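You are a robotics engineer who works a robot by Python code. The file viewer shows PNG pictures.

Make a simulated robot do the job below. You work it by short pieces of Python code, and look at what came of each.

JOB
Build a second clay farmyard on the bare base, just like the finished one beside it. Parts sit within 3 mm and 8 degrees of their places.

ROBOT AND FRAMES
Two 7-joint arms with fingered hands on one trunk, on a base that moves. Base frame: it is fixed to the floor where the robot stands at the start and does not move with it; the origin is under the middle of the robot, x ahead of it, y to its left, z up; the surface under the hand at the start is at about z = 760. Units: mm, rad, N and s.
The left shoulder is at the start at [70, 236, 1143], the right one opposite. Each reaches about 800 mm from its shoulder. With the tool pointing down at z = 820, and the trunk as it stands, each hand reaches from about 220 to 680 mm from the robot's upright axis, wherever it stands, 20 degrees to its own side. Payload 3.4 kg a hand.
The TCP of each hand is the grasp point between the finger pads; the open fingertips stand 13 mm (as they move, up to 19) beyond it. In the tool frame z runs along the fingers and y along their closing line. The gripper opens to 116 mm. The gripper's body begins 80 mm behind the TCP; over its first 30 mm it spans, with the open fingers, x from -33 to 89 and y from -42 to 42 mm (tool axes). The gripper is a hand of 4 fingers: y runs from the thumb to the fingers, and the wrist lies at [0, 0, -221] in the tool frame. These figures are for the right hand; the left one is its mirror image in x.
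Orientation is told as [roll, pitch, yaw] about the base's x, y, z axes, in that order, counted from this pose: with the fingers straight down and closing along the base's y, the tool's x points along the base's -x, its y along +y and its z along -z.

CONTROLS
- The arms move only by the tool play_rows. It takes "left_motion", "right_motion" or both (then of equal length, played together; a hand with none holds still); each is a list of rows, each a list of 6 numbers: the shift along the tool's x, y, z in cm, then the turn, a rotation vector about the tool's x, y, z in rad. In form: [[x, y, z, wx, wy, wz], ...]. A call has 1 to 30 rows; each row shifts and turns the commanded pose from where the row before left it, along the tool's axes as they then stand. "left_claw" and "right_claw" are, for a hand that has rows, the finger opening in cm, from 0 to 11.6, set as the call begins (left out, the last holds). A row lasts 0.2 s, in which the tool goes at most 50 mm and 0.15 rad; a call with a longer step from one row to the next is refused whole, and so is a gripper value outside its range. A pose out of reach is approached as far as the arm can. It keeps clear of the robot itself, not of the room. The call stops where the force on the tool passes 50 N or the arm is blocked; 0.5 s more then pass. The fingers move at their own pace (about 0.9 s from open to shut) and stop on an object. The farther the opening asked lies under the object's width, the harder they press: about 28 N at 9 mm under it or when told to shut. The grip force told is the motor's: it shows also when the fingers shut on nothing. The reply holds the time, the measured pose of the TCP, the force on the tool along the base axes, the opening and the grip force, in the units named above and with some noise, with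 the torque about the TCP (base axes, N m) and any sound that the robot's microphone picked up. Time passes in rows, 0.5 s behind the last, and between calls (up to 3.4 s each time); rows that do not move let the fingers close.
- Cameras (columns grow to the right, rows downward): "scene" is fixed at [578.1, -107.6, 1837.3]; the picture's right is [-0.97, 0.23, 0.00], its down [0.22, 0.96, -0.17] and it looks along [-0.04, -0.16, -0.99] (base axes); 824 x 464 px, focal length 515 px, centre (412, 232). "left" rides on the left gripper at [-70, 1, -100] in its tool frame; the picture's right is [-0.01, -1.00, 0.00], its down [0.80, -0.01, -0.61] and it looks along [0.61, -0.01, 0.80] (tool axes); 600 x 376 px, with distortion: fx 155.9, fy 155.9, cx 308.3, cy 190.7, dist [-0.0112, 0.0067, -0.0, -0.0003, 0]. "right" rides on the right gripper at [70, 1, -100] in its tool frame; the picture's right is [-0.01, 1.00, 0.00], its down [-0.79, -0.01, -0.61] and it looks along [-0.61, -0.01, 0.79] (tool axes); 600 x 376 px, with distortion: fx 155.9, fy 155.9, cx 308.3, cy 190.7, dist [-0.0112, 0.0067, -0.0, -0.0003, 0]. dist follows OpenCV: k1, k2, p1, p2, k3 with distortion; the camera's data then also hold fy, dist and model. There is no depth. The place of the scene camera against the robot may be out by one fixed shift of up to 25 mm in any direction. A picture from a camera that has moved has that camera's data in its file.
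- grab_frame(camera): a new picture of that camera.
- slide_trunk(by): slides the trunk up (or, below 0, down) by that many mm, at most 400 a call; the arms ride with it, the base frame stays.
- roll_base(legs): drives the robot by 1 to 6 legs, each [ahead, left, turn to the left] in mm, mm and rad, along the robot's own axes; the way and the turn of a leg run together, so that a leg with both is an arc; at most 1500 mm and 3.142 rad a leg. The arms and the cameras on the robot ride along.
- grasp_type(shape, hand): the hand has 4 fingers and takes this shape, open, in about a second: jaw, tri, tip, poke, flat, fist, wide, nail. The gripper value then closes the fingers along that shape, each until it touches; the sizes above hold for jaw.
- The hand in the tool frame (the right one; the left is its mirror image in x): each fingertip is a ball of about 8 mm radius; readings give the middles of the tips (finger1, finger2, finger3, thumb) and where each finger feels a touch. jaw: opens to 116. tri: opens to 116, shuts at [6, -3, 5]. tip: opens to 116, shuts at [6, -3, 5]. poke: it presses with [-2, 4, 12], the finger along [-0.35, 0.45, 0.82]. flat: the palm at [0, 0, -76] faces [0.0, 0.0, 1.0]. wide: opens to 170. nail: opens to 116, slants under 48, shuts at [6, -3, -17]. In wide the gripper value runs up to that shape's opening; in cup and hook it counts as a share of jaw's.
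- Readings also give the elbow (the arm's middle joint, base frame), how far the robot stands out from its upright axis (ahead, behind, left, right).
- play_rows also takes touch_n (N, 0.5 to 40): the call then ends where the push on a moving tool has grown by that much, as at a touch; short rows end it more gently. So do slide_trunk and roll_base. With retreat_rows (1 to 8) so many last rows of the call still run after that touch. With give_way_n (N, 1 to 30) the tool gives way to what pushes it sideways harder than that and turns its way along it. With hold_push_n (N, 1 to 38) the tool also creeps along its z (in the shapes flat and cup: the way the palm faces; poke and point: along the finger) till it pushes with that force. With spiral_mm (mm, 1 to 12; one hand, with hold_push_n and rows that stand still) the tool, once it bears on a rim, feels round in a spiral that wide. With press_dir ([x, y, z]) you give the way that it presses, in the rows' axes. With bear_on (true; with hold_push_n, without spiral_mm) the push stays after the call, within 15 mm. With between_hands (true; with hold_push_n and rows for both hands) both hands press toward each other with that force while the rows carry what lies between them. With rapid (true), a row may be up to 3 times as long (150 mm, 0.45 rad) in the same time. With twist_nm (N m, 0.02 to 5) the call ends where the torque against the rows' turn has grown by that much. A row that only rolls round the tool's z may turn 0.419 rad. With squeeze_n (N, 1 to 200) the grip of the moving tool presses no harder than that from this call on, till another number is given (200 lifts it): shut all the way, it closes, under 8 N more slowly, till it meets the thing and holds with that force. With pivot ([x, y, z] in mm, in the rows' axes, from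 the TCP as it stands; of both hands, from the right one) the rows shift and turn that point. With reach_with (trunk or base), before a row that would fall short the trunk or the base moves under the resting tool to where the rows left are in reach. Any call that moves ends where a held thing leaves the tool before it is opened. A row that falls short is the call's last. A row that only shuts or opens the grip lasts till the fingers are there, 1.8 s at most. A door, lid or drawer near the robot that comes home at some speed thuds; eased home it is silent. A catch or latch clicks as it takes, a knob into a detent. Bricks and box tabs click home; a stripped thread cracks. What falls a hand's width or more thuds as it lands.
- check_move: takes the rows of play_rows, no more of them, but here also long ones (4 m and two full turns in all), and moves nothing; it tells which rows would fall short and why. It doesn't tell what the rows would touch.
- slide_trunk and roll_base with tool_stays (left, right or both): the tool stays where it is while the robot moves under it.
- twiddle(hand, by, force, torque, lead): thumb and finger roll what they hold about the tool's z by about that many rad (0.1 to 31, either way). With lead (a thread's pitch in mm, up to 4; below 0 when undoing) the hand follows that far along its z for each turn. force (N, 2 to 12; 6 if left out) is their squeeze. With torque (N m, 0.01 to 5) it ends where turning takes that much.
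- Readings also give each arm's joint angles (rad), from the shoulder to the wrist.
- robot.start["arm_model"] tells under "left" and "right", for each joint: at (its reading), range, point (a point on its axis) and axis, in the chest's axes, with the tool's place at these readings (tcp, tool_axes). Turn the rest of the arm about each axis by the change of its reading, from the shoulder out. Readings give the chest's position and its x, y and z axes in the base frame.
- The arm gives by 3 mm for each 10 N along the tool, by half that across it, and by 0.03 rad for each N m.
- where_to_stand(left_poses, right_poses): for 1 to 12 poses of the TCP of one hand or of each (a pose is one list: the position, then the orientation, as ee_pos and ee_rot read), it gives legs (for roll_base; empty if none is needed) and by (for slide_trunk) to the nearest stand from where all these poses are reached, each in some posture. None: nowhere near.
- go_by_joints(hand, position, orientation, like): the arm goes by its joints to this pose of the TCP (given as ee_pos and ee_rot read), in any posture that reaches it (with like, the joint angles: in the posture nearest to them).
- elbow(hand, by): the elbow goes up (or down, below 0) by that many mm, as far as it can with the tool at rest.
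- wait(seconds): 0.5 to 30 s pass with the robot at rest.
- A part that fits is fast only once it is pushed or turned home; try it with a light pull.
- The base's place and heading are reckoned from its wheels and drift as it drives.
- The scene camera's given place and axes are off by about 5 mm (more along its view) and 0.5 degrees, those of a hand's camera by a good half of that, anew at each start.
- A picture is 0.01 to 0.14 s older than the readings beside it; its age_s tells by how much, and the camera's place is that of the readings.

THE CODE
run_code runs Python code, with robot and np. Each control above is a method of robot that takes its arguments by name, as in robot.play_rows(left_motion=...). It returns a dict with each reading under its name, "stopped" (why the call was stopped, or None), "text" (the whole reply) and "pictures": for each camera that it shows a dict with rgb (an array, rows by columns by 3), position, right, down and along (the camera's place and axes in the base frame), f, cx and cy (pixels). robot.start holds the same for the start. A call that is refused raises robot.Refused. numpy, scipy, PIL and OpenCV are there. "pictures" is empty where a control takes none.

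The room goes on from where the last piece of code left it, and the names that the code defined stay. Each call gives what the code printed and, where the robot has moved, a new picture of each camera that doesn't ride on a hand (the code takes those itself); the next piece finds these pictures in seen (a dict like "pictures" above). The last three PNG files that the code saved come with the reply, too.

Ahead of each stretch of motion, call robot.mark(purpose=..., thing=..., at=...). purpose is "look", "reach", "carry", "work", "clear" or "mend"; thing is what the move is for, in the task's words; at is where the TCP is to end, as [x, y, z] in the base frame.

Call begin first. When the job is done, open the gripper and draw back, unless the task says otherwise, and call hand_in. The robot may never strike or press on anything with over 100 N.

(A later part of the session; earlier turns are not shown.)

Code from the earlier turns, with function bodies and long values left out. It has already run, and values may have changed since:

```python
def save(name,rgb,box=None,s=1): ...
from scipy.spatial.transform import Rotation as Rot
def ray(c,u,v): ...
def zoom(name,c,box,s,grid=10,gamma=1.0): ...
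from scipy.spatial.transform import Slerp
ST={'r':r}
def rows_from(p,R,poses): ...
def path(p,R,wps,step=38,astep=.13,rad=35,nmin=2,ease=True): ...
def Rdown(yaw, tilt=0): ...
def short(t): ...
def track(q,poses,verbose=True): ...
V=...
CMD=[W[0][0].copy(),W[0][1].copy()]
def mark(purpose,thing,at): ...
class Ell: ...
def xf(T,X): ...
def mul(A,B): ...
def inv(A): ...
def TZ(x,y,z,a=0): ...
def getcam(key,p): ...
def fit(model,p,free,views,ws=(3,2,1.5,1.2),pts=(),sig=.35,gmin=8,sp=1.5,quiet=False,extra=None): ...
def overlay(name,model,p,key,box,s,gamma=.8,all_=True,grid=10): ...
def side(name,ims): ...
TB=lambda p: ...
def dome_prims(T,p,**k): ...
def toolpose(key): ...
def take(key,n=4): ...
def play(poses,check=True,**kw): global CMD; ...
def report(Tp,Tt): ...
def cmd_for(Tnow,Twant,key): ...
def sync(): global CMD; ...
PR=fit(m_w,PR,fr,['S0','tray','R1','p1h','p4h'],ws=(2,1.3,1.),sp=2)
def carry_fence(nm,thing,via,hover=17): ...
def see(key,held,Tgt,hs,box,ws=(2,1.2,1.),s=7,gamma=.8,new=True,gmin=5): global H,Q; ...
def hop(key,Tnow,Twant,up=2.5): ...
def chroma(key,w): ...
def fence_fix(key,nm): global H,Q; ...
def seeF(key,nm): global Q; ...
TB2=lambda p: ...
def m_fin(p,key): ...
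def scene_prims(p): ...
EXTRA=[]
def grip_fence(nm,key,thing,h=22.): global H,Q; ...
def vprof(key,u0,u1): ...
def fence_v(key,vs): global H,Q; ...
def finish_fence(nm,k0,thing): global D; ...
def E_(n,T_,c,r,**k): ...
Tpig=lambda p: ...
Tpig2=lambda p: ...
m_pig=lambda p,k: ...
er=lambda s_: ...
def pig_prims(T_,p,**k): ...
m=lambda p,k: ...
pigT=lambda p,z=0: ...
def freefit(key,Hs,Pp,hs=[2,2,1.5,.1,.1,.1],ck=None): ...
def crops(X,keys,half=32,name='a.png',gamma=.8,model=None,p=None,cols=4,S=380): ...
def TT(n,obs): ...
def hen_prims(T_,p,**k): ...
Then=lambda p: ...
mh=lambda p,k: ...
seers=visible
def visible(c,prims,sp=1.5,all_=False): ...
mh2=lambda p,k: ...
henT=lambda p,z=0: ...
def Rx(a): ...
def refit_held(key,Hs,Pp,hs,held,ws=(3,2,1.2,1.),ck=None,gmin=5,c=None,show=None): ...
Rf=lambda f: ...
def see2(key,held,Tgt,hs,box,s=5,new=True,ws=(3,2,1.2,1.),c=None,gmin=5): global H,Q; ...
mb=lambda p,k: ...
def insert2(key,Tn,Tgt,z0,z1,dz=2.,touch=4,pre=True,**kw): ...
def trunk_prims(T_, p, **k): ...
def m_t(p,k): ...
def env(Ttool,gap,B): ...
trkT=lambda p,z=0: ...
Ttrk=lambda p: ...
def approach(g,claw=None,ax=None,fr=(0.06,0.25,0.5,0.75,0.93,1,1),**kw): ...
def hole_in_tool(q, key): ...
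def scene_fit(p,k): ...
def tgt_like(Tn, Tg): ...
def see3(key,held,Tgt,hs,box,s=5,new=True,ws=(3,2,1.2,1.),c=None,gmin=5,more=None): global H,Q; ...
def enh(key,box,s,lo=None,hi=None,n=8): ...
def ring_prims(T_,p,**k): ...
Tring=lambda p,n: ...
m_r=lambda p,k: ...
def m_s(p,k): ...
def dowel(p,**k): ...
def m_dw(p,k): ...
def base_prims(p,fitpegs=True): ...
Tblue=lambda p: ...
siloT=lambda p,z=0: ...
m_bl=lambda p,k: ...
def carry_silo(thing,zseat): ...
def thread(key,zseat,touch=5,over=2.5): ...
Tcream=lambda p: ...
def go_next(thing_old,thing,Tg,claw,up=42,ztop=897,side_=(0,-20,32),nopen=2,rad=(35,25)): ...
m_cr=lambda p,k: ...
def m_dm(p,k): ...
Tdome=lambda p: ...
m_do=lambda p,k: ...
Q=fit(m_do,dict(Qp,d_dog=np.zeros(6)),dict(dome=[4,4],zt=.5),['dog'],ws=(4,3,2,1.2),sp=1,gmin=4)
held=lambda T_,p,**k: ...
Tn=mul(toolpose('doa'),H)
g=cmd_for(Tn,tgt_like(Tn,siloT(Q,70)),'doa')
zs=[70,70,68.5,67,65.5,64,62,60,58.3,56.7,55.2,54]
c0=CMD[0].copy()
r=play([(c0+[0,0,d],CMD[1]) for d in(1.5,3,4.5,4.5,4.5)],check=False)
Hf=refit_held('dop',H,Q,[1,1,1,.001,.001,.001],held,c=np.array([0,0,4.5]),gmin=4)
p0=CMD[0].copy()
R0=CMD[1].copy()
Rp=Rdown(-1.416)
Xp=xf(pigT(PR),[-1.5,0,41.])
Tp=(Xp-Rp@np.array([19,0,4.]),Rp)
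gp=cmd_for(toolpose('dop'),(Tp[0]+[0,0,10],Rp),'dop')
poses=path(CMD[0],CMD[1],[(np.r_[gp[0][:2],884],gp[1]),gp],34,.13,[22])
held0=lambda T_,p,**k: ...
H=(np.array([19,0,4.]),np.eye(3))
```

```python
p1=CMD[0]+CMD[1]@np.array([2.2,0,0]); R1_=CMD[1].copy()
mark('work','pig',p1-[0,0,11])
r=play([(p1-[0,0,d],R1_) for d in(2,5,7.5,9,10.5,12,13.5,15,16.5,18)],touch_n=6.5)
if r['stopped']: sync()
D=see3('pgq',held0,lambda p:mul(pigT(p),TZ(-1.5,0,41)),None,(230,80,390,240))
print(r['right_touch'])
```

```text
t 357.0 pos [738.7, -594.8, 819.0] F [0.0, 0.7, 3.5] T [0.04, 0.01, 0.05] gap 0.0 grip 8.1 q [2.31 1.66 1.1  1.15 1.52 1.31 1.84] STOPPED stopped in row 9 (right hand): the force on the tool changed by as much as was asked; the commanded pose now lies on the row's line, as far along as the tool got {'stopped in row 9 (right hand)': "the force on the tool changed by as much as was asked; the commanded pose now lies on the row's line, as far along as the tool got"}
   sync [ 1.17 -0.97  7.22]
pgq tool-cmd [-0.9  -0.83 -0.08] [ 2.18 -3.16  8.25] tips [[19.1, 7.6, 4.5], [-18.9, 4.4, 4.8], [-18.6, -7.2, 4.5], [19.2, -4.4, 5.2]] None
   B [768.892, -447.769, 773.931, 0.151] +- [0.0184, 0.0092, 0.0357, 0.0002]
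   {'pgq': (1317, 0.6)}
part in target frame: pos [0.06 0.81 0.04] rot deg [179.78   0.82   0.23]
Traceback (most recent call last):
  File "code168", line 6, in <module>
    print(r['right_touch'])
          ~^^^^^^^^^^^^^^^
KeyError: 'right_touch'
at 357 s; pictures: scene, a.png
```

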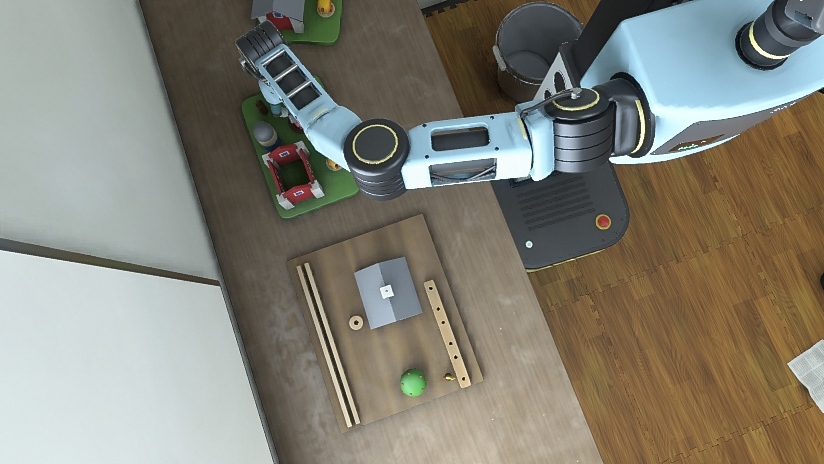

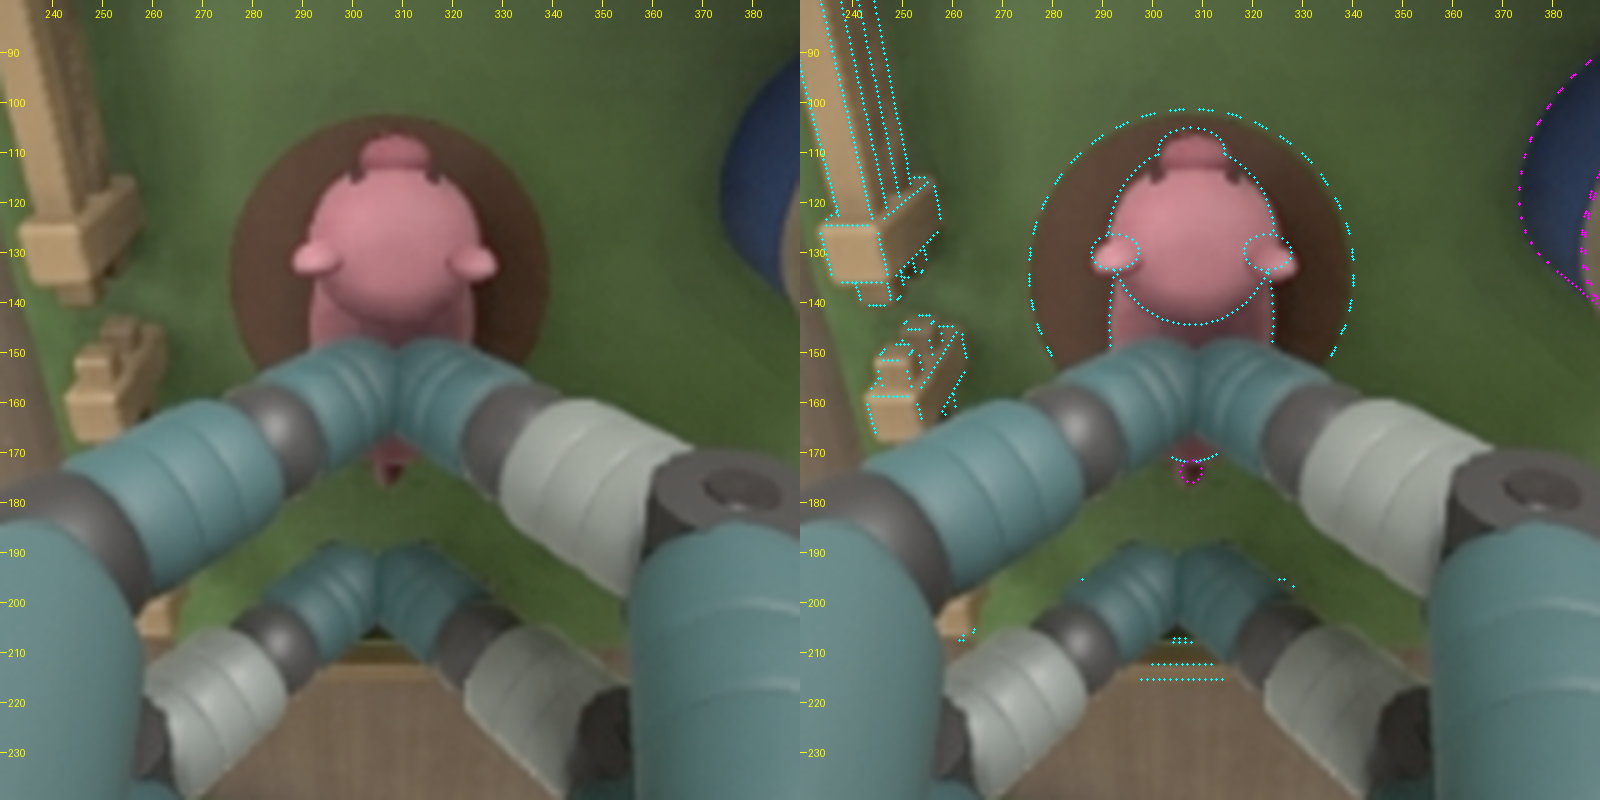

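```python
Xc=[622,5,792]
print(seers(Xc,330))
CK=['blh','blg','p4h','p4g','w4h','F3h','F3g','F2h','tray','R1','henh','pigh']
crops(Xc,CK,32)
```

```text
[(118, 'blc', [421.0, 95.0]), (118, 'blg', [420.0, 95.0]), (150, 'p4g', [377.0, 165.0]), (155, 'blh', [393.0, 91.0]), (167, 'F3g', [193.0, 164.0]), (185, 'F3h', [199.0, 154.0]), (186, 'p4h', [365.0, 140.0]), (189, 'w4g', [454.0, 177.0]), (205, 'F2g', [223.0, 224.0]), (205, 'henc', [380.0, 212.0]), (208, 'heng', [380.0, 211.0]), (217, 'w4h', [421.0, 158.0]), (220, 'F2h', [225.0, 208.0]), (242, 'henh', [369.0, 187.0]), (243, 'w3g', [412.0, 236.0]), (258, 'F1g', [239.0, 257.0]), (271, 'F1h', [242.0, 242.0]), (275, 'w3h', [406.0, 212.0]), (318, 'g2g', [386.0, 253.0]), (323, 'p2g1', [580.0, 202.0]), (323, 'p2g2', [580.0, 202.0]), (328, 'p2g0', [578.0, 207.0])]
at 357 s; pictures: a.png
```

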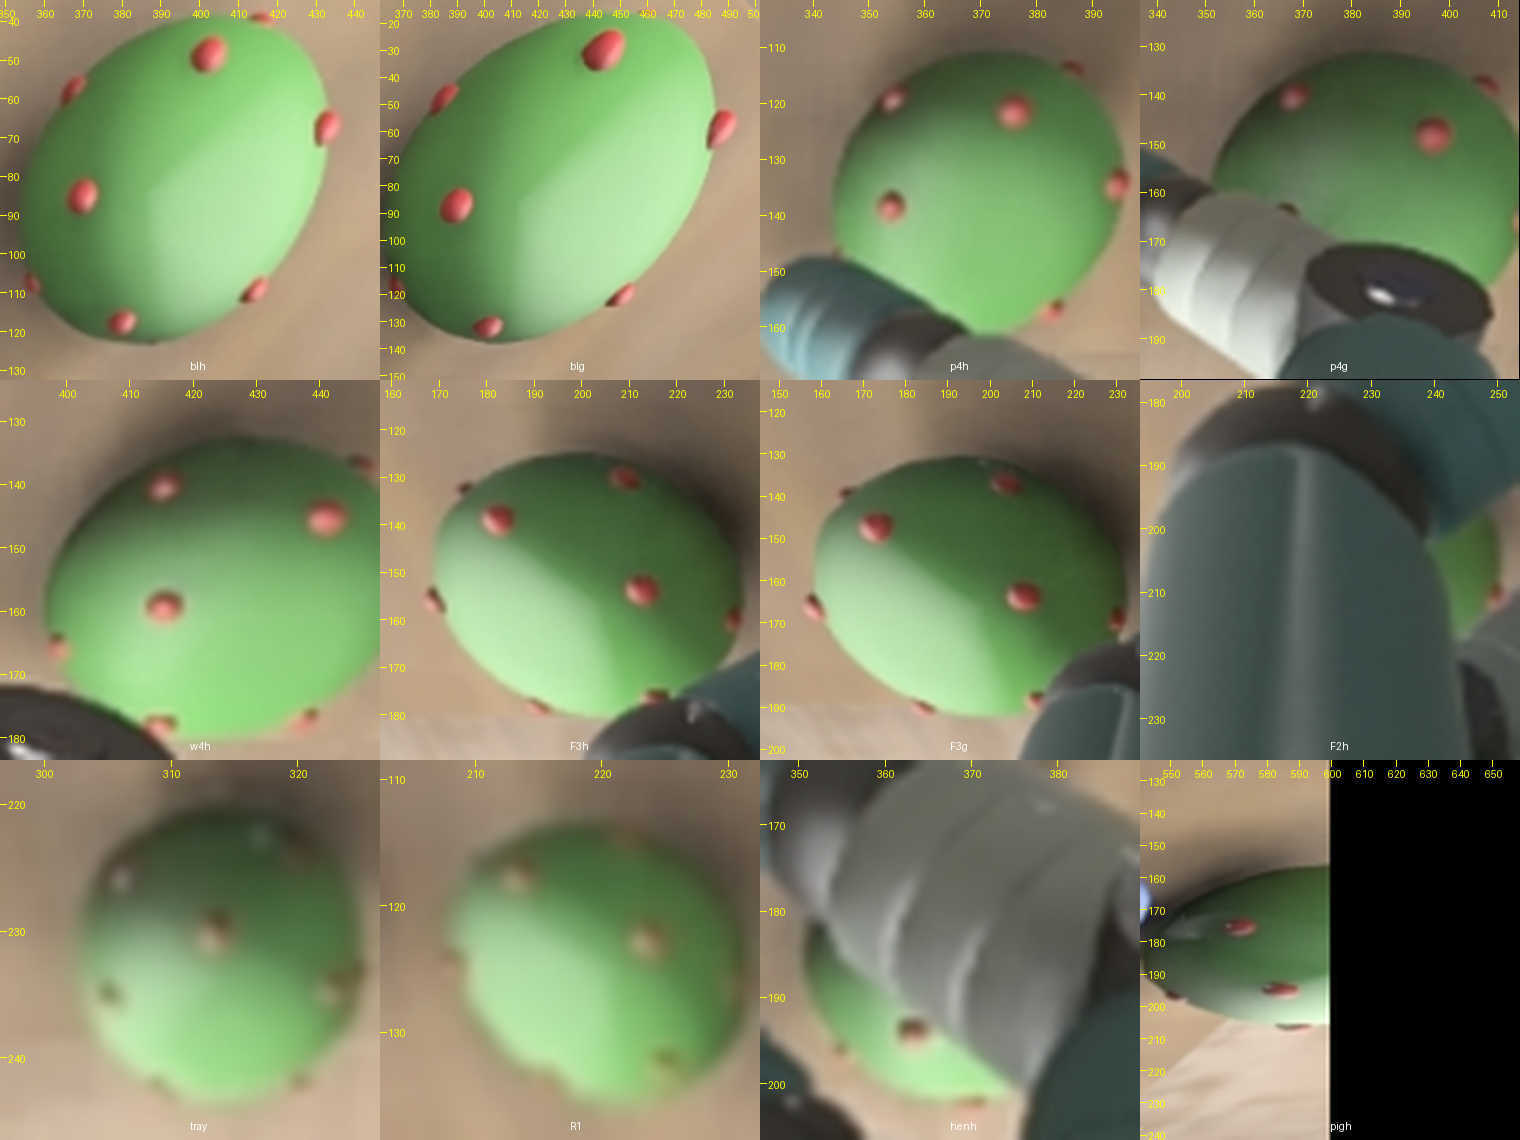

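```python
def crown_prims(T_,p,apples=False,**k):   # origin: centre of the ball
    pr=[Ell('crown',T_[0],T_[1]@np.diag([p['cr'][0],p['cr'][0],p['cr'][1]]),**k)]
    if apples: pr+=[Ell('ap',xf(T_,a),2.2,**k) for a in APPLES]
    return pr
Tcrown=lambda p:TZ(p['crn'][0],p['crn'][1],p['zt']+p['crz'],p['crn'][2])
m_c=lambda p,k:crown_prims(Tcrown(p),p)
PR.update(crn=np.array([622.,5,0]),crz=np.array(22.),cr=np.array([26.,25.]))
CK=['blh','blg','p4h','p4g','w4h','F3h','F3g','tray','R1']
df={'d_'+k:[1.,1.,1.,3,3,3] for k in CK if k not in('R1','tray')}
Qc=fit(m_c,dict(PR),dict(crn=[4,4,.001],crz=4,cr=[2,2]),CK,ws=(8,5,3),quiet=True,sp=2)
Qc=fit(m_c,Qc,dict(crn=[4,4,.001],crz=3,cr=[2,2],**df),CK,ws=(3,2,1.2),quiet=True,sp=2)
print({k:Qc[k] for k in('crn','crz','cr')})
crops([622,5,792],CK[:8],34,model=m_c,p=Qc)
Qc['cr2']=np.array([16.,-170,58])
m_c2=lambda p,k:crown_prims(mul(TB2(p),TZ(*p['cr2'])),p)
Qc=fit(m_c2,Qc,dict(cr2=[2,2,4]),['m1','m2'],ws=(5,3,2,1.2),sp=1)
crops(xf(TB2(PR),[16,-170,55]),['m1','m2'],36,name='b.png',S=600,model=m_c2,p=Qc)
def onball(key,u,v,C,p,grow=.6):
    c=getcam(key,p); o=np.array(c['position']); d=ray(c,u,v); A=np.array([p['cr'][0],p['cr'][0],p['cr'][1]])+grow
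    e=(o-C)/A; D=d/A; a=D@D; b=D@e; disc=b*b-a*(e@e-1); t=(-b-np.sqrt(max(disc,0)))/a
    X=o+d*t-C; return X,disc/a
def azel(X,yaw=0): return round(float((np.degrees(np.arctan2(X[1],X[0])-yaw))%360),1),round(float(X[2]),1),round(float(np.hypot(X[0],X[1])),1)
C=Tcrown(Qc)[0]
for key,pts in dict(blh=[(402.5,48.7),(369.5,85),(379.7,117.6),(413.8,109.5),(432.8,67.5),(367,57.7)],p4h=[(376,121.7),(354,138.5),(354,119.5),(394.5,134.8)],F3h=[(182.5,139),(212.7,154),(209,130.3),(231.8,160)],w4h=[(440,145.5),(415,159.2),(415,140.5),(398.3,166)]).items():
    print(key,[azel(onball(key,u,v,C,Qc)[0]) for u,v in pts])
C2=xf(TB2(Qc),Qc['cr2'])
for key,pts in dict(m2=[(368.2,81.2),(352.7,67.2),(387.7,73),(351,90.8),(376.8,95),(362.5,50),(384,53.7)],m1=[(378.3,13.8),(397,18.8),(379.8,35),(365.7,13.7)]).items():
    print(key,[azel(onball(key,u,v,C2,Qc)[0],PR['B2'][3]) for u,v in pts])
```

```text
{'crn': array([618.17,   5.02,  -0.  ]), 'crz': 21.166406113517855, 'cr': array([26.06, 26.13])}
   cr2 [16.058, -170.372, 57.797] +- [0.09, 0.1, 0.14]
   {'m1': (84, 0.21), 'm2': (131, 0.41)}
blh [(137.4, 17.2, 20.4), (207.8, 17.0, 20.6), (278.6, 17.4, 20.2), (350.8, 18.7, 19.1), (65.2, 17.5, 20.2), (174.3, 0.9, 26.6)]
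p4h [(281.9, 17.5, 20.2), (352.1, 17.1, 20.5), (320.3, 2.4, 26.6), (208.9, 17.7, 20.0)]
F3h [(279.1, 17.3, 20.3), (208.1, 17.2, 20.4), (245.8, 1.8, 26.6), (174.8, 2.3, 26.6)]
w4h [(284.8, 17.3, 20.3), (352.8, 16.5, 21.0), (320.2, 1.7, 26.6), (33.2, -0.3, 26.7)]
m2 [(159.2, 17.1, 20.5), (87.9, 16.8, 20.7), (231.2, 17.4, 20.2), (125.8, 1.7, 26.6), (197.0, 1.7, 26.6), (18.6, 18.2, 20.4), (298.3, 21.5, 15.8)]
m1 [(87.4, 16.8, 20.7), (158.8, 17.2, 20.4), (124.9, 1.6, 26.6), (54.3, 0.8, 26.7)]
at 357 s; pictures: a.png, b.png
```

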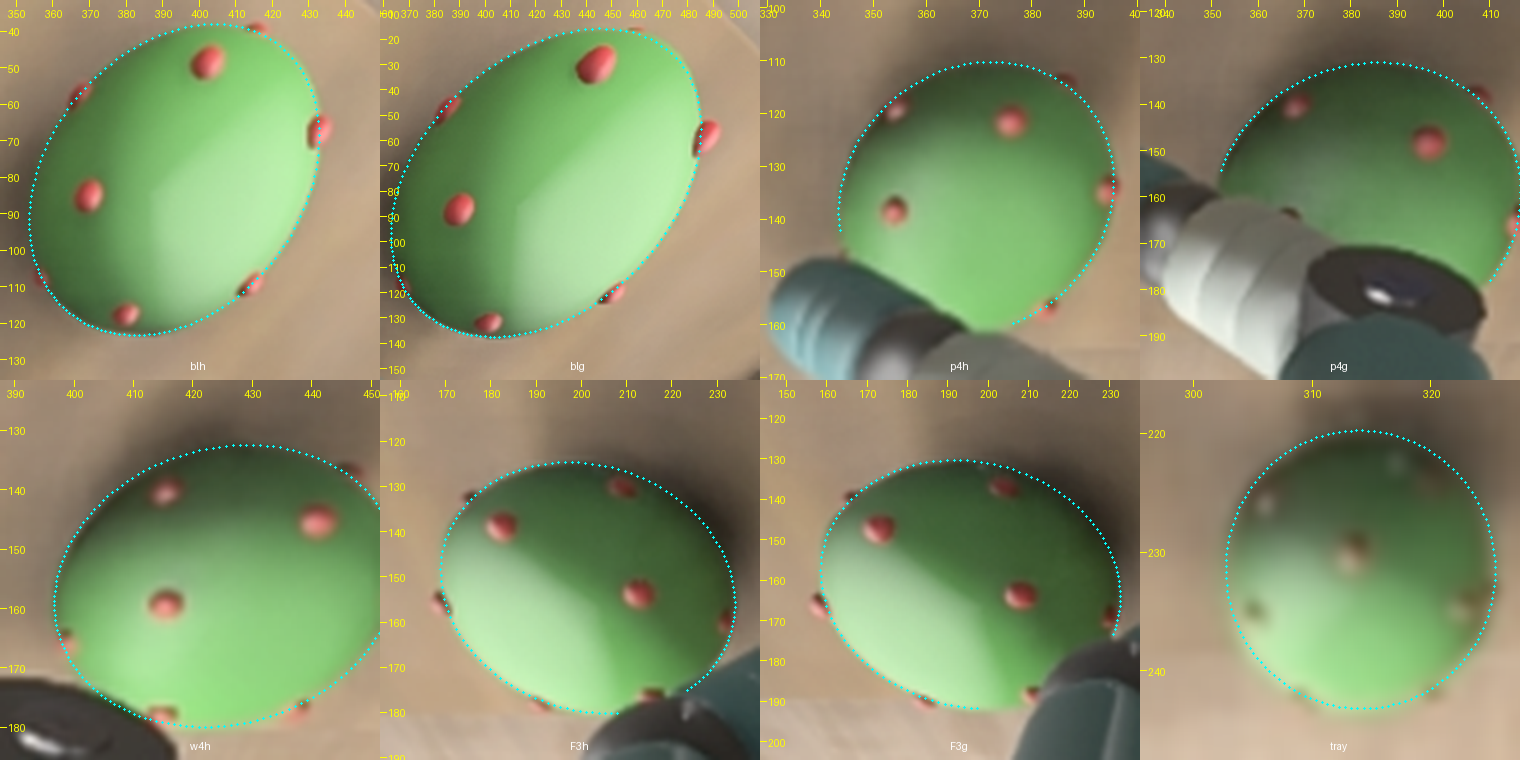

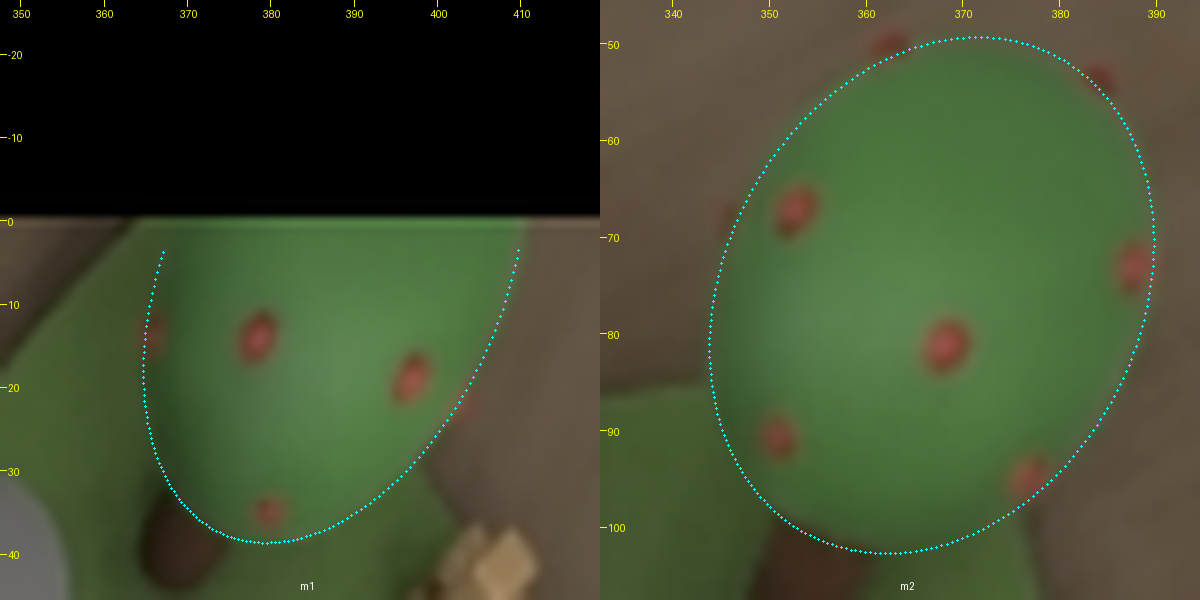

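```python
PR['cr']=np.array([26.1,26.1]); PR['crz']=np.array(20.6); PR['crn']=np.array([618.2,5.0,np.radians(-41.6)])
# apples in the crown's frame (x through a lower apple)
APPLES=[np.array([20.0*np.cos(a),20.0*np.sin(a),16.9]) for a in np.radians(34+72*np.arange(5))]+[np.array([26.2*np.cos(a),26.2*np.sin(a),1.6]) for a in np.radians(72*np.arange(5))]
crownT=lambda p,z=0:mul(TB(p),TZ(p['tree'][0],p['tree'][1],58.2+z,np.radians(53.6-144)))
la=np.radians(230); Rl=Rot.from_rotvec(np.radians(9)*np.array([-np.sin(la),np.cos(la),0])).as_matrix()@Rdown(0); print(-Rl[:,2])
Gcrown=(-Rl@np.array([0,0,4.5])+[0,0,-.5],Rl)
Tg=mul(Tcrown(PR),Gcrown); Tt=mul(crownT(PR),Gcrown); print(Tg[0],Tt[0],-Tt[1][:,2])
hov=(Tg[0]+[0,0,50],Tg[1]); p0=CMD[0].copy(); R0=CMD[1].copy()
wps=[(np.r_[p0[:2],884],R0),(hov[0]+[5,-25,36],Tg[1]),hov]
chain=wps+[Tg,(Tg[0]+[0,0,110],Tg[1]),(Tt[0]+[0,0,70],Tt[1]),Tt]
print(short(robot.check_move(right_motion=rows_from(p0,R0,chain))['text']))
_=track(ST['r']['right_joint angles'],chain)
crops([618,5,790],['blh','p4h','F3h','w4h'],34,model=lambda p,k:crown_prims(Tcrown(p),p,True),p=dict(Qc,crn=PR['crn']))
crops(xf(TB2(PR),[16,-170,55]),['m1','m2'],36,name='b.png',S=500,model=lambda p,k:crown_prims(mul(TB2(p),mul(inv(TB(p)),crownT(p))),p,True),p=PR)
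```

```text
[-0.1  -0.12  0.99]
[617.5    4.9  792.24] [ 809.95 -613.52  835.44] [-0.13  0.08  0.99]
every row is in reach
[ 739. -594.  884.] [2.22 1.6  1.03 1.21 1.55 1.46 1.84] 0.1 
[623. -20. 878.] [2.2  0.53 1.69 2.07 1.32 0.89 1.76] 8.0 
[618.   5. 842.] [1.92 0.04 2.14 1.71 1.25 0.82 2.39] 0.0 
[618.   5. 792.] [1.82 0.1  2.23 1.64 1.32 0.74 2.37] 0.0 
[618.   5. 902.] [ 2.02 -0.02  2.04  1.75  1.16  0.93  2.43] 0.1 
[ 810. -614.  905.] [2.26 0.54 1.63 2.   1.25 0.84 1.83] 8.0 
[ 810. -614.  835.] [2.31 1.62 1.09 1.06 1.55 1.2  1.92] 8.0
at 357 s; pictures: scene, a.png, b.png
```

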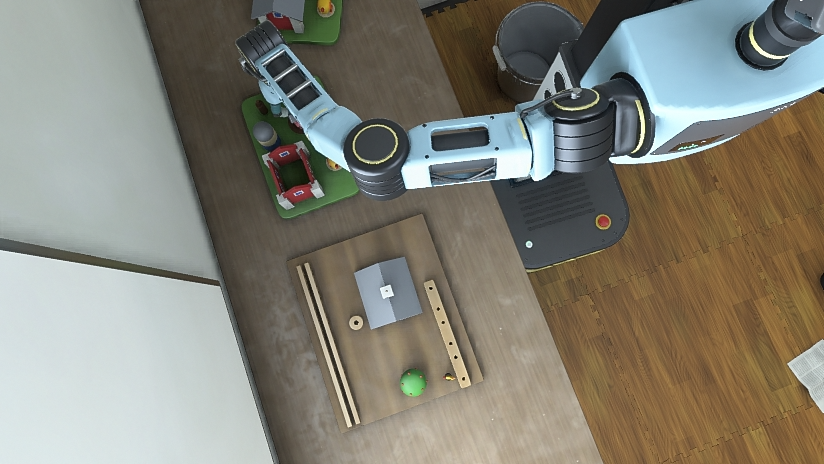

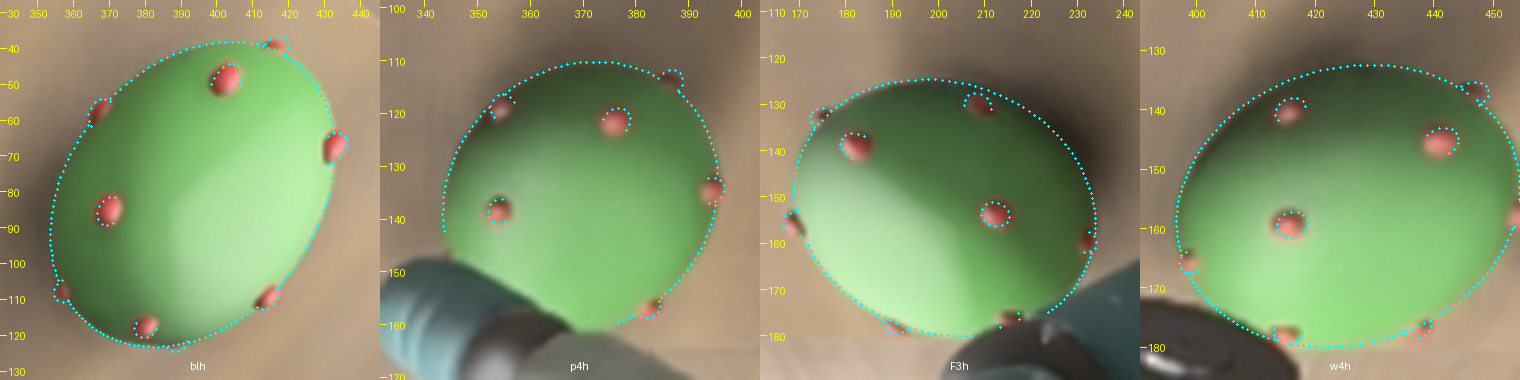

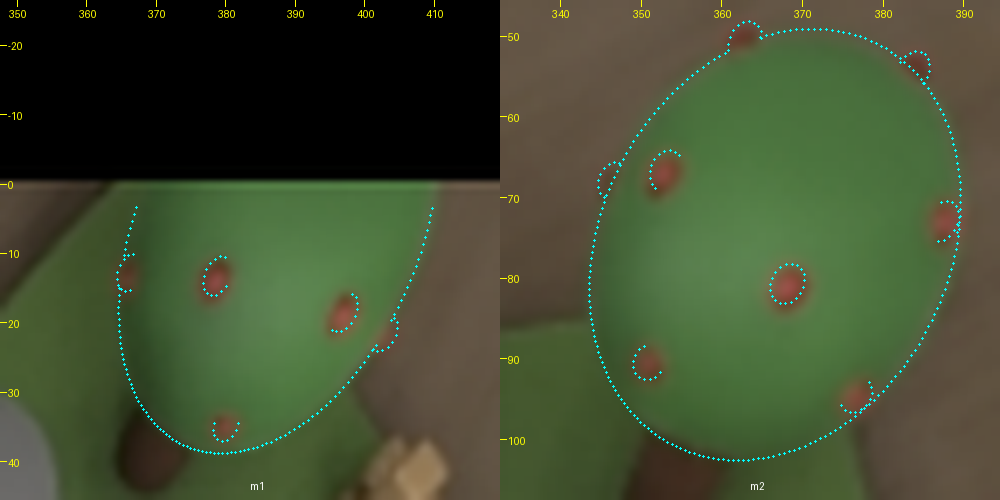

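```python
mark('clear','pig',p0+[0,0,45])
play([(p0+[0,0,z],R0) for z in(8,26,45)])
mark('reach','tree crown',Tg[0])
poses=path(CMD[0],CMD[1],wps,45,.13,[25,30]); print([p[0].round().tolist() for p in poses])
play(poses+[poses[-1]],right_claw=5.2)
take('cnh')
m_ca=lambda p,k:crown_prims(Tcrown(p),p,True)
Q=fit(m_c,dict(PR),dict(crn=[4,4,.001],zt=.7),['cnh'],ws=(5,3,2,1.2),sp=1)
Q=fit(m_ca,Q,dict(crn=[1,1,.1]),['cnh'],ws=(2,1.2),sp=.7)
box=(240,90,380,230)
side('a.png',[zoom(None,V['cnh'],box,5),overlay(None,m_ca,Q,'cnh',box,5)])
save('b.png',V['cnh']['rgb'],None,2)
```

```text
t 358.1 pos [738.3, -594.0, 863.1] F [-0.2, -0.2, 0.4] T [0.05, -0.01, -0.02] gap 0.0 grip 8.7 q [2.24 1.6  1.06 1.21 1.54 1.42 1.82]  
[[738.0, -588.0, 883.0], [729.0, -544.0, 884.0], [720.0, -501.0, 883.0], [711.0, -457.0, 883.0], [702.0, -414.0, 882.0], [694.0, -370.0, 882.0], [685.0, -326.0, 881.0], [676.0, -283.0, 881.0], [667.0, -239.0, 880.0], [658.0, -196.0, 880.0], [649.0, -152.0, 880.0], [640.0, -109.0, 879.0], [632.0, -65.0, 879.0], [623.0, -22.0, 874.0], [619.0, -3.0, 853.0], [618.0, 5.0, 842.0]]
t 361.8 pos [615.1, 5.3, 839.9] F [-0.5, 0.2, -0.7] T [0.0, -0.01, -0.01] gap 51.4 grip 0.1 q [1.91 0.01 2.12 1.73 1.29 0.84 2.37]  
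cnh tool-cmd [-4.57 -0.47 -2.58] [-4.51 -3.26  8.37] tips [[19.0, 33.9, 4.9], [-19.4, 34.1, 4.8], [-19.2, -34.8, 4.8], [18.9, -33.6, 3.2]] None
   crn [616.515, 5.939, -0.726] +- [0.1, 0.07, 0.0]
   zt 768.991 +- 0.18
   {'cnh': (160, 0.32)}
   crn [616.49, 5.981, -0.725] +- [0.0372, 0.0363, 0.0027]
   {'cnh': (303, 0.33)}
at 362 s; pictures: scene, a.png, b.png
```

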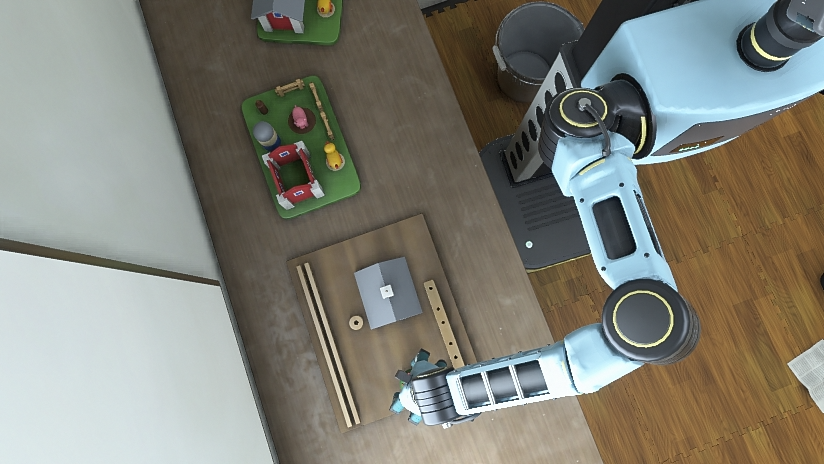

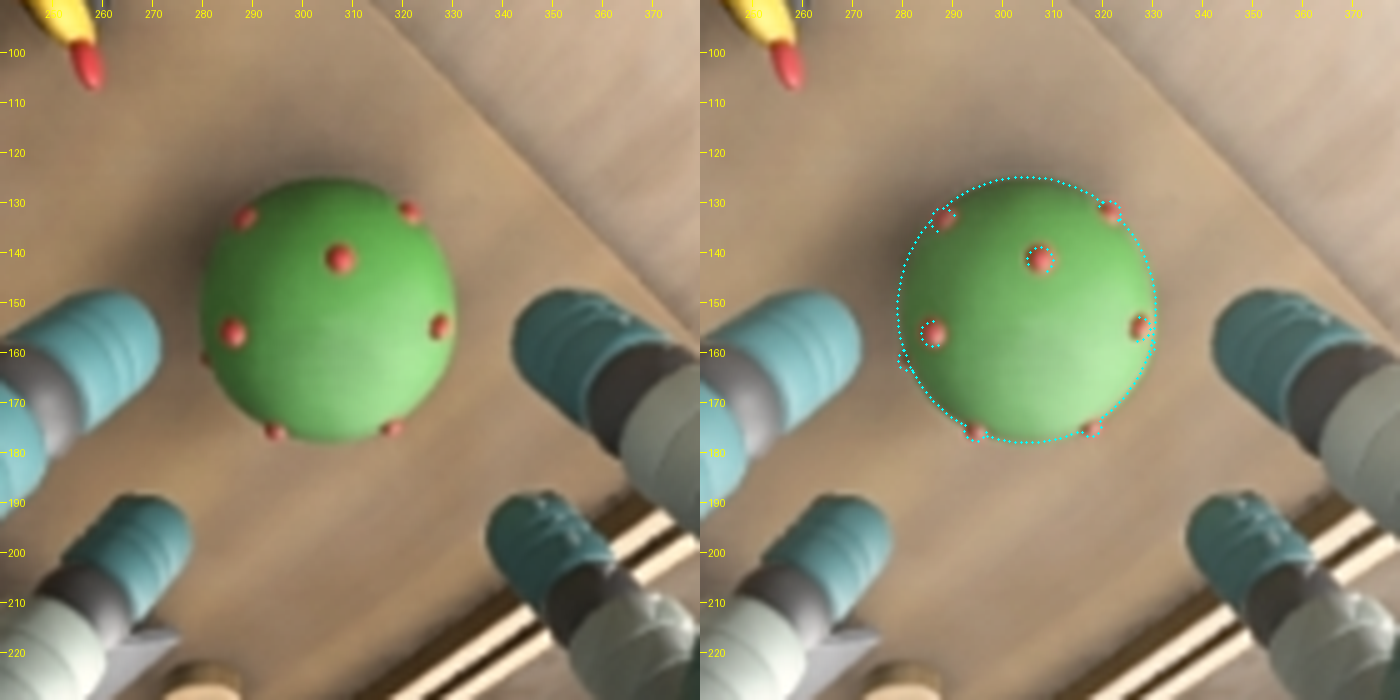

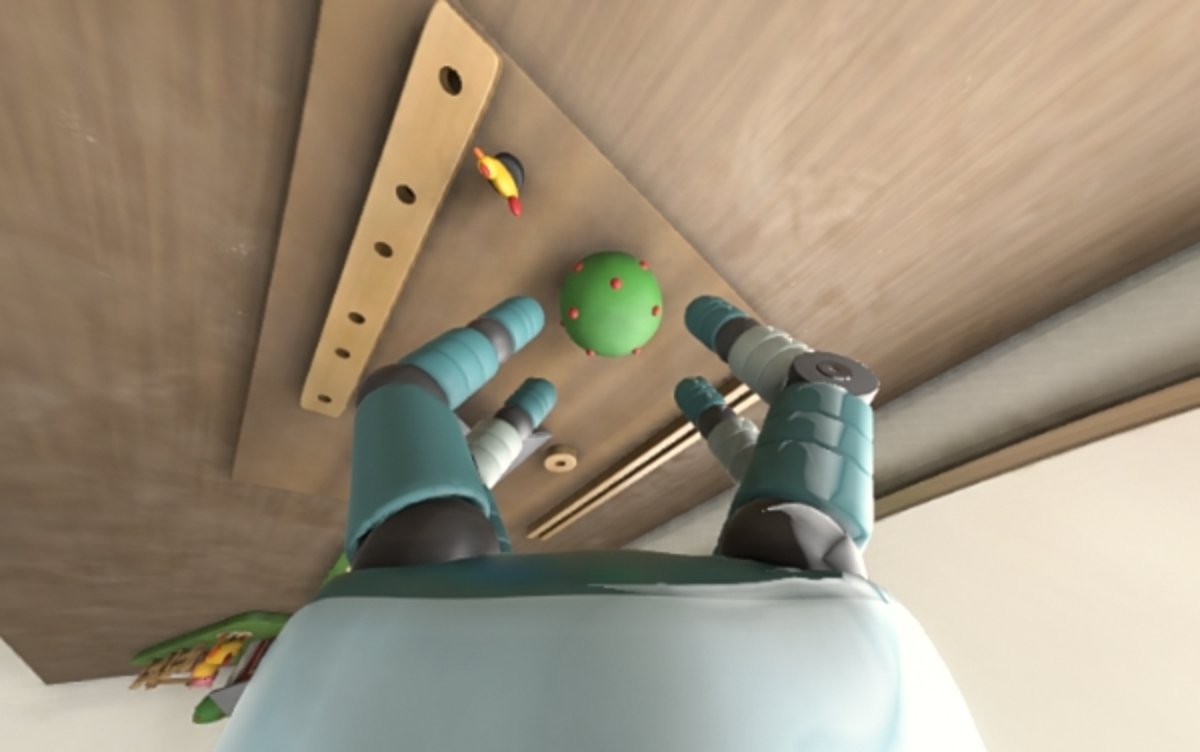

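```python
Qp=dict(Q)
g=cmd_for(toolpose('cnh'),mul(Tcrown(Qp),Gcrown),'cnh'); g=(g[0]-[0,0,.5],g[1]); print(g[0],CMD[0])
mark('reach','tree crown',g[0])
approach(g,ax=[0,0,-1])
take('cng')
Q=fit(m_ca,dict(Qp,d_cng=np.zeros(6)),dict(crn=[3,3,.05],zt=1.),['cng'],ws=(4,3,2,1.2),sp=1)
D=report(toolpose('cng'),mul(Tcrown(Q),Gcrown)); assert np.abs(D[0]).max()<3
g=(CMD[0]-CMD[1]@(D[0]*[1,1,.5]*.8),CMD[1].copy())
r=play([g]*6,check=False,right_claw=0,squeeze_n=8)
take('cnc')
held=lambda T_,p,**k:crown_prims(T_,p,True,**k)
H=mul(inv(toolpose('cnc')),Tcrown(Q))
box=(250,120,370,240)
H=refit_held('cnc',H,Q,[1.5,1.5,1,.05,.05,.05],held,c=H[0],show=(box,6))
print(H[0]); D=report(mul(toolpose('cnc'),H),Tcrown(Q))
```

```text
[620.38   6.31 795.6 ] [617.5    4.9  842.24]
t 363.6 pos [617.7, 7.0, 792.2] F [-0.9, 0.4, -0.4] T [0.01, 0.02, -0.01] gap 51.4 grip 0.0 q [1.8  0.07 2.19 1.66 1.36 0.77 2.36]  
cng tool-cmd [-3.71 -1.26 -4.01] [-6.89 -5.3   5.95] tips [[19.0, 33.9, 4.9], [-19.4, 34.1, 4.8], [-19.2, -34.8, 4.8], [18.9, -33.6, 3.2]] None
   crn [617.252, 4.684, -0.726] +- [0.07, 0.05, 0.0]
   zt 767.093 +- 0.09
   {'cng': (265, 0.35)}
part in target frame: pos [0.23 0.41 0.08] rot deg [ 0.03 -0.19  0.07]
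t 366.2 pos [617.6, 6.5, 792.0] F [-0.11, 0.14, 0.06] T [0.0, -0.02, -0.03] gap 35.7 grip 5.8 q [1.81 0.07 2.19 1.66 1.36 0.77 2.36]  
cnc tool-cmd [-3.26 -0.58 -4.45] [-6.69 -4.92  5.85] tips [[19.0, 24.6, 4.3], [-18.6, 26.9, 5.3], [-19.0, -25.5, 4.8], [18.6, -24.9, 4.1]] [[15.2, 20.5, 4.6], [-14.6, 22.0, 4.0], [-15.0, -20.9, 4.9], [15.3, -19.6, 4.1]]
   hh [0.312, 1.074, -0.139, 0.006, -0.002, 0.007] +- [0.07, 0.04, 0.09, 0.0, 0.0, 0.0]
   {'cnc': (271, 0.39)}
[0.06 0.31 3.3 ]
part in target frame: pos [-0.33  1.05  0.23] rot deg [-0.31 -0.06 -0.47]
at 366 s; pictures: scene, a.png
```

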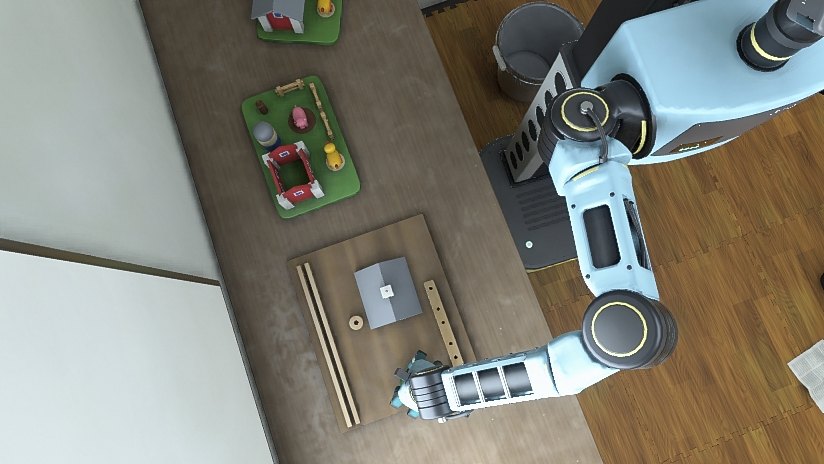

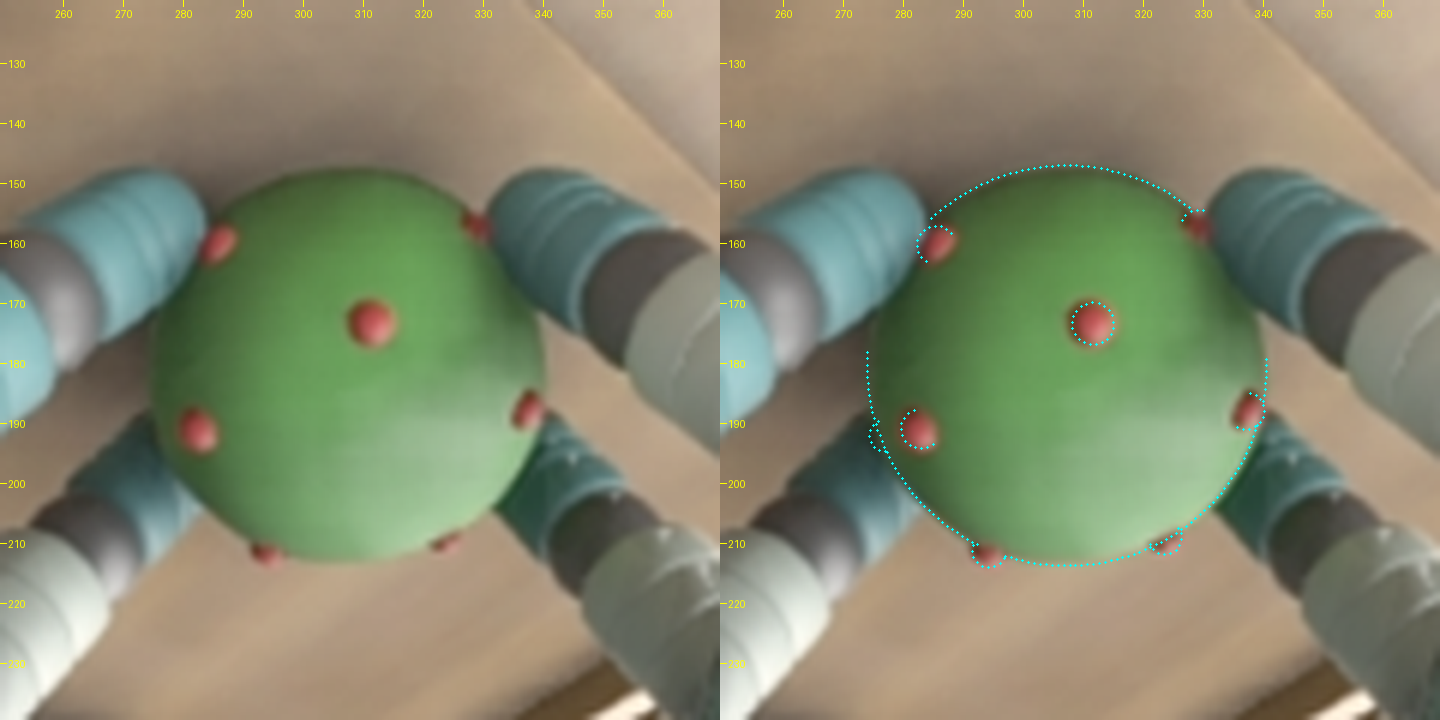

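```python
Tt=mul(crownT(PR,19),inv(H)); gT=(Tt[0]+[0.,.8,.5],Tt[1])
p0=CMD[0].copy(); R0=CMD[1].copy(); sl=Slerp([0,1],Rot.from_matrix([R0,gT[1]]))
wps=[(p0+[4,-12,68],R0),(p0*[.5,.5,0]+gT[0]*[.5,.5,0]+[0,0,902],sl(.55).as_matrix()),(np.r_[gT[0][:2],904],gT[1]),gT]
poses=path(p0,R0,wps,43,.13,[35,60,24]); print([p[0].round().tolist() for p in poses])
mark('carry','tree crown',mul(crownT(PR),inv(H))[0])
play(poses+[poses[-1]])
EXTRA[2]=lambda p:trunk_prims(trkT(p),p)[:2]
D=see3('cna',held,crownT,[1,1,1,.05,.05,.05],(240,80,380,220),c=H[0]); print(H[0],'mouth',xf(D,[0,0,-20]))
overlay('b.png',see3.sf,Q,'cna',(100,0,520,280),3,gamma=.7)
```

```text
[[622.0, 2.0, 816.0], [626.0, -12.0, 855.0], [637.0, -49.0, 869.0], [650.0, -89.0, 874.0], [662.0, -129.0, 880.0], [674.0, -169.0, 885.0], [686.0, -210.0, 890.0], [699.0, -250.0, 895.0], [711.0, -290.0, 899.0], [723.0, -330.0, 902.0], [736.0, -371.0, 902.0], [748.0, -411.0, 903.0], [760.0, -452.0, 903.0], [773.0, -492.0, 903.0], [785.0, -533.0, 903.0], [798.0, -573.0, 904.0], [809.0, -610.0, 894.0], [810.0, -613.0, 867.0], [810.0, -613.0, 854.0]]
t 370.8 pos [808.6, -612.0, 853.7] F [0.1, 0.0, -1.2] T [0.03, -0.02, 0.03] gap 34.6 grip 7.6 q [2.27 1.74 0.94 0.93 1.7  1.31 1.98]  
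cna tool-cmd [-1.31 -1.17  0.25] [-4.93 -2.96  5.23] tips [[19.2, 24.1, 4.4], [-18.7, 25.7, 4.2], [-18.7, -24.6, 4.8], [18.7, -23.1, 5.0]] [[16.2, 20.4, 4.6], [-16.2, 21.9, 3.8], [-14.8, -21.0, 3.9], [15.1, -18.9, 4.0]]
   B [768.157, -448.829, 772.941, 0.154] +- [0.07, 0.03, 0.06, 0.0]
   {'cna': (1260, 0.43)}
   hh [-0.39, 0.679, 0.273, 0.011, 0.016, -0.006] +- [0.08, 0.04, 0.1, 0.0, 0.0, 0.0]
   {'cna': (261, 0.42)}
part in target frame: pos [ 0.21 -0.14 19.97] rot deg [-0.54  0.58  0.73]
[-0.33  0.99  3.57] mouth [ 0.01 -0.33 -0.03]
at 371 s; pictures: scene, a.png, b.png
```

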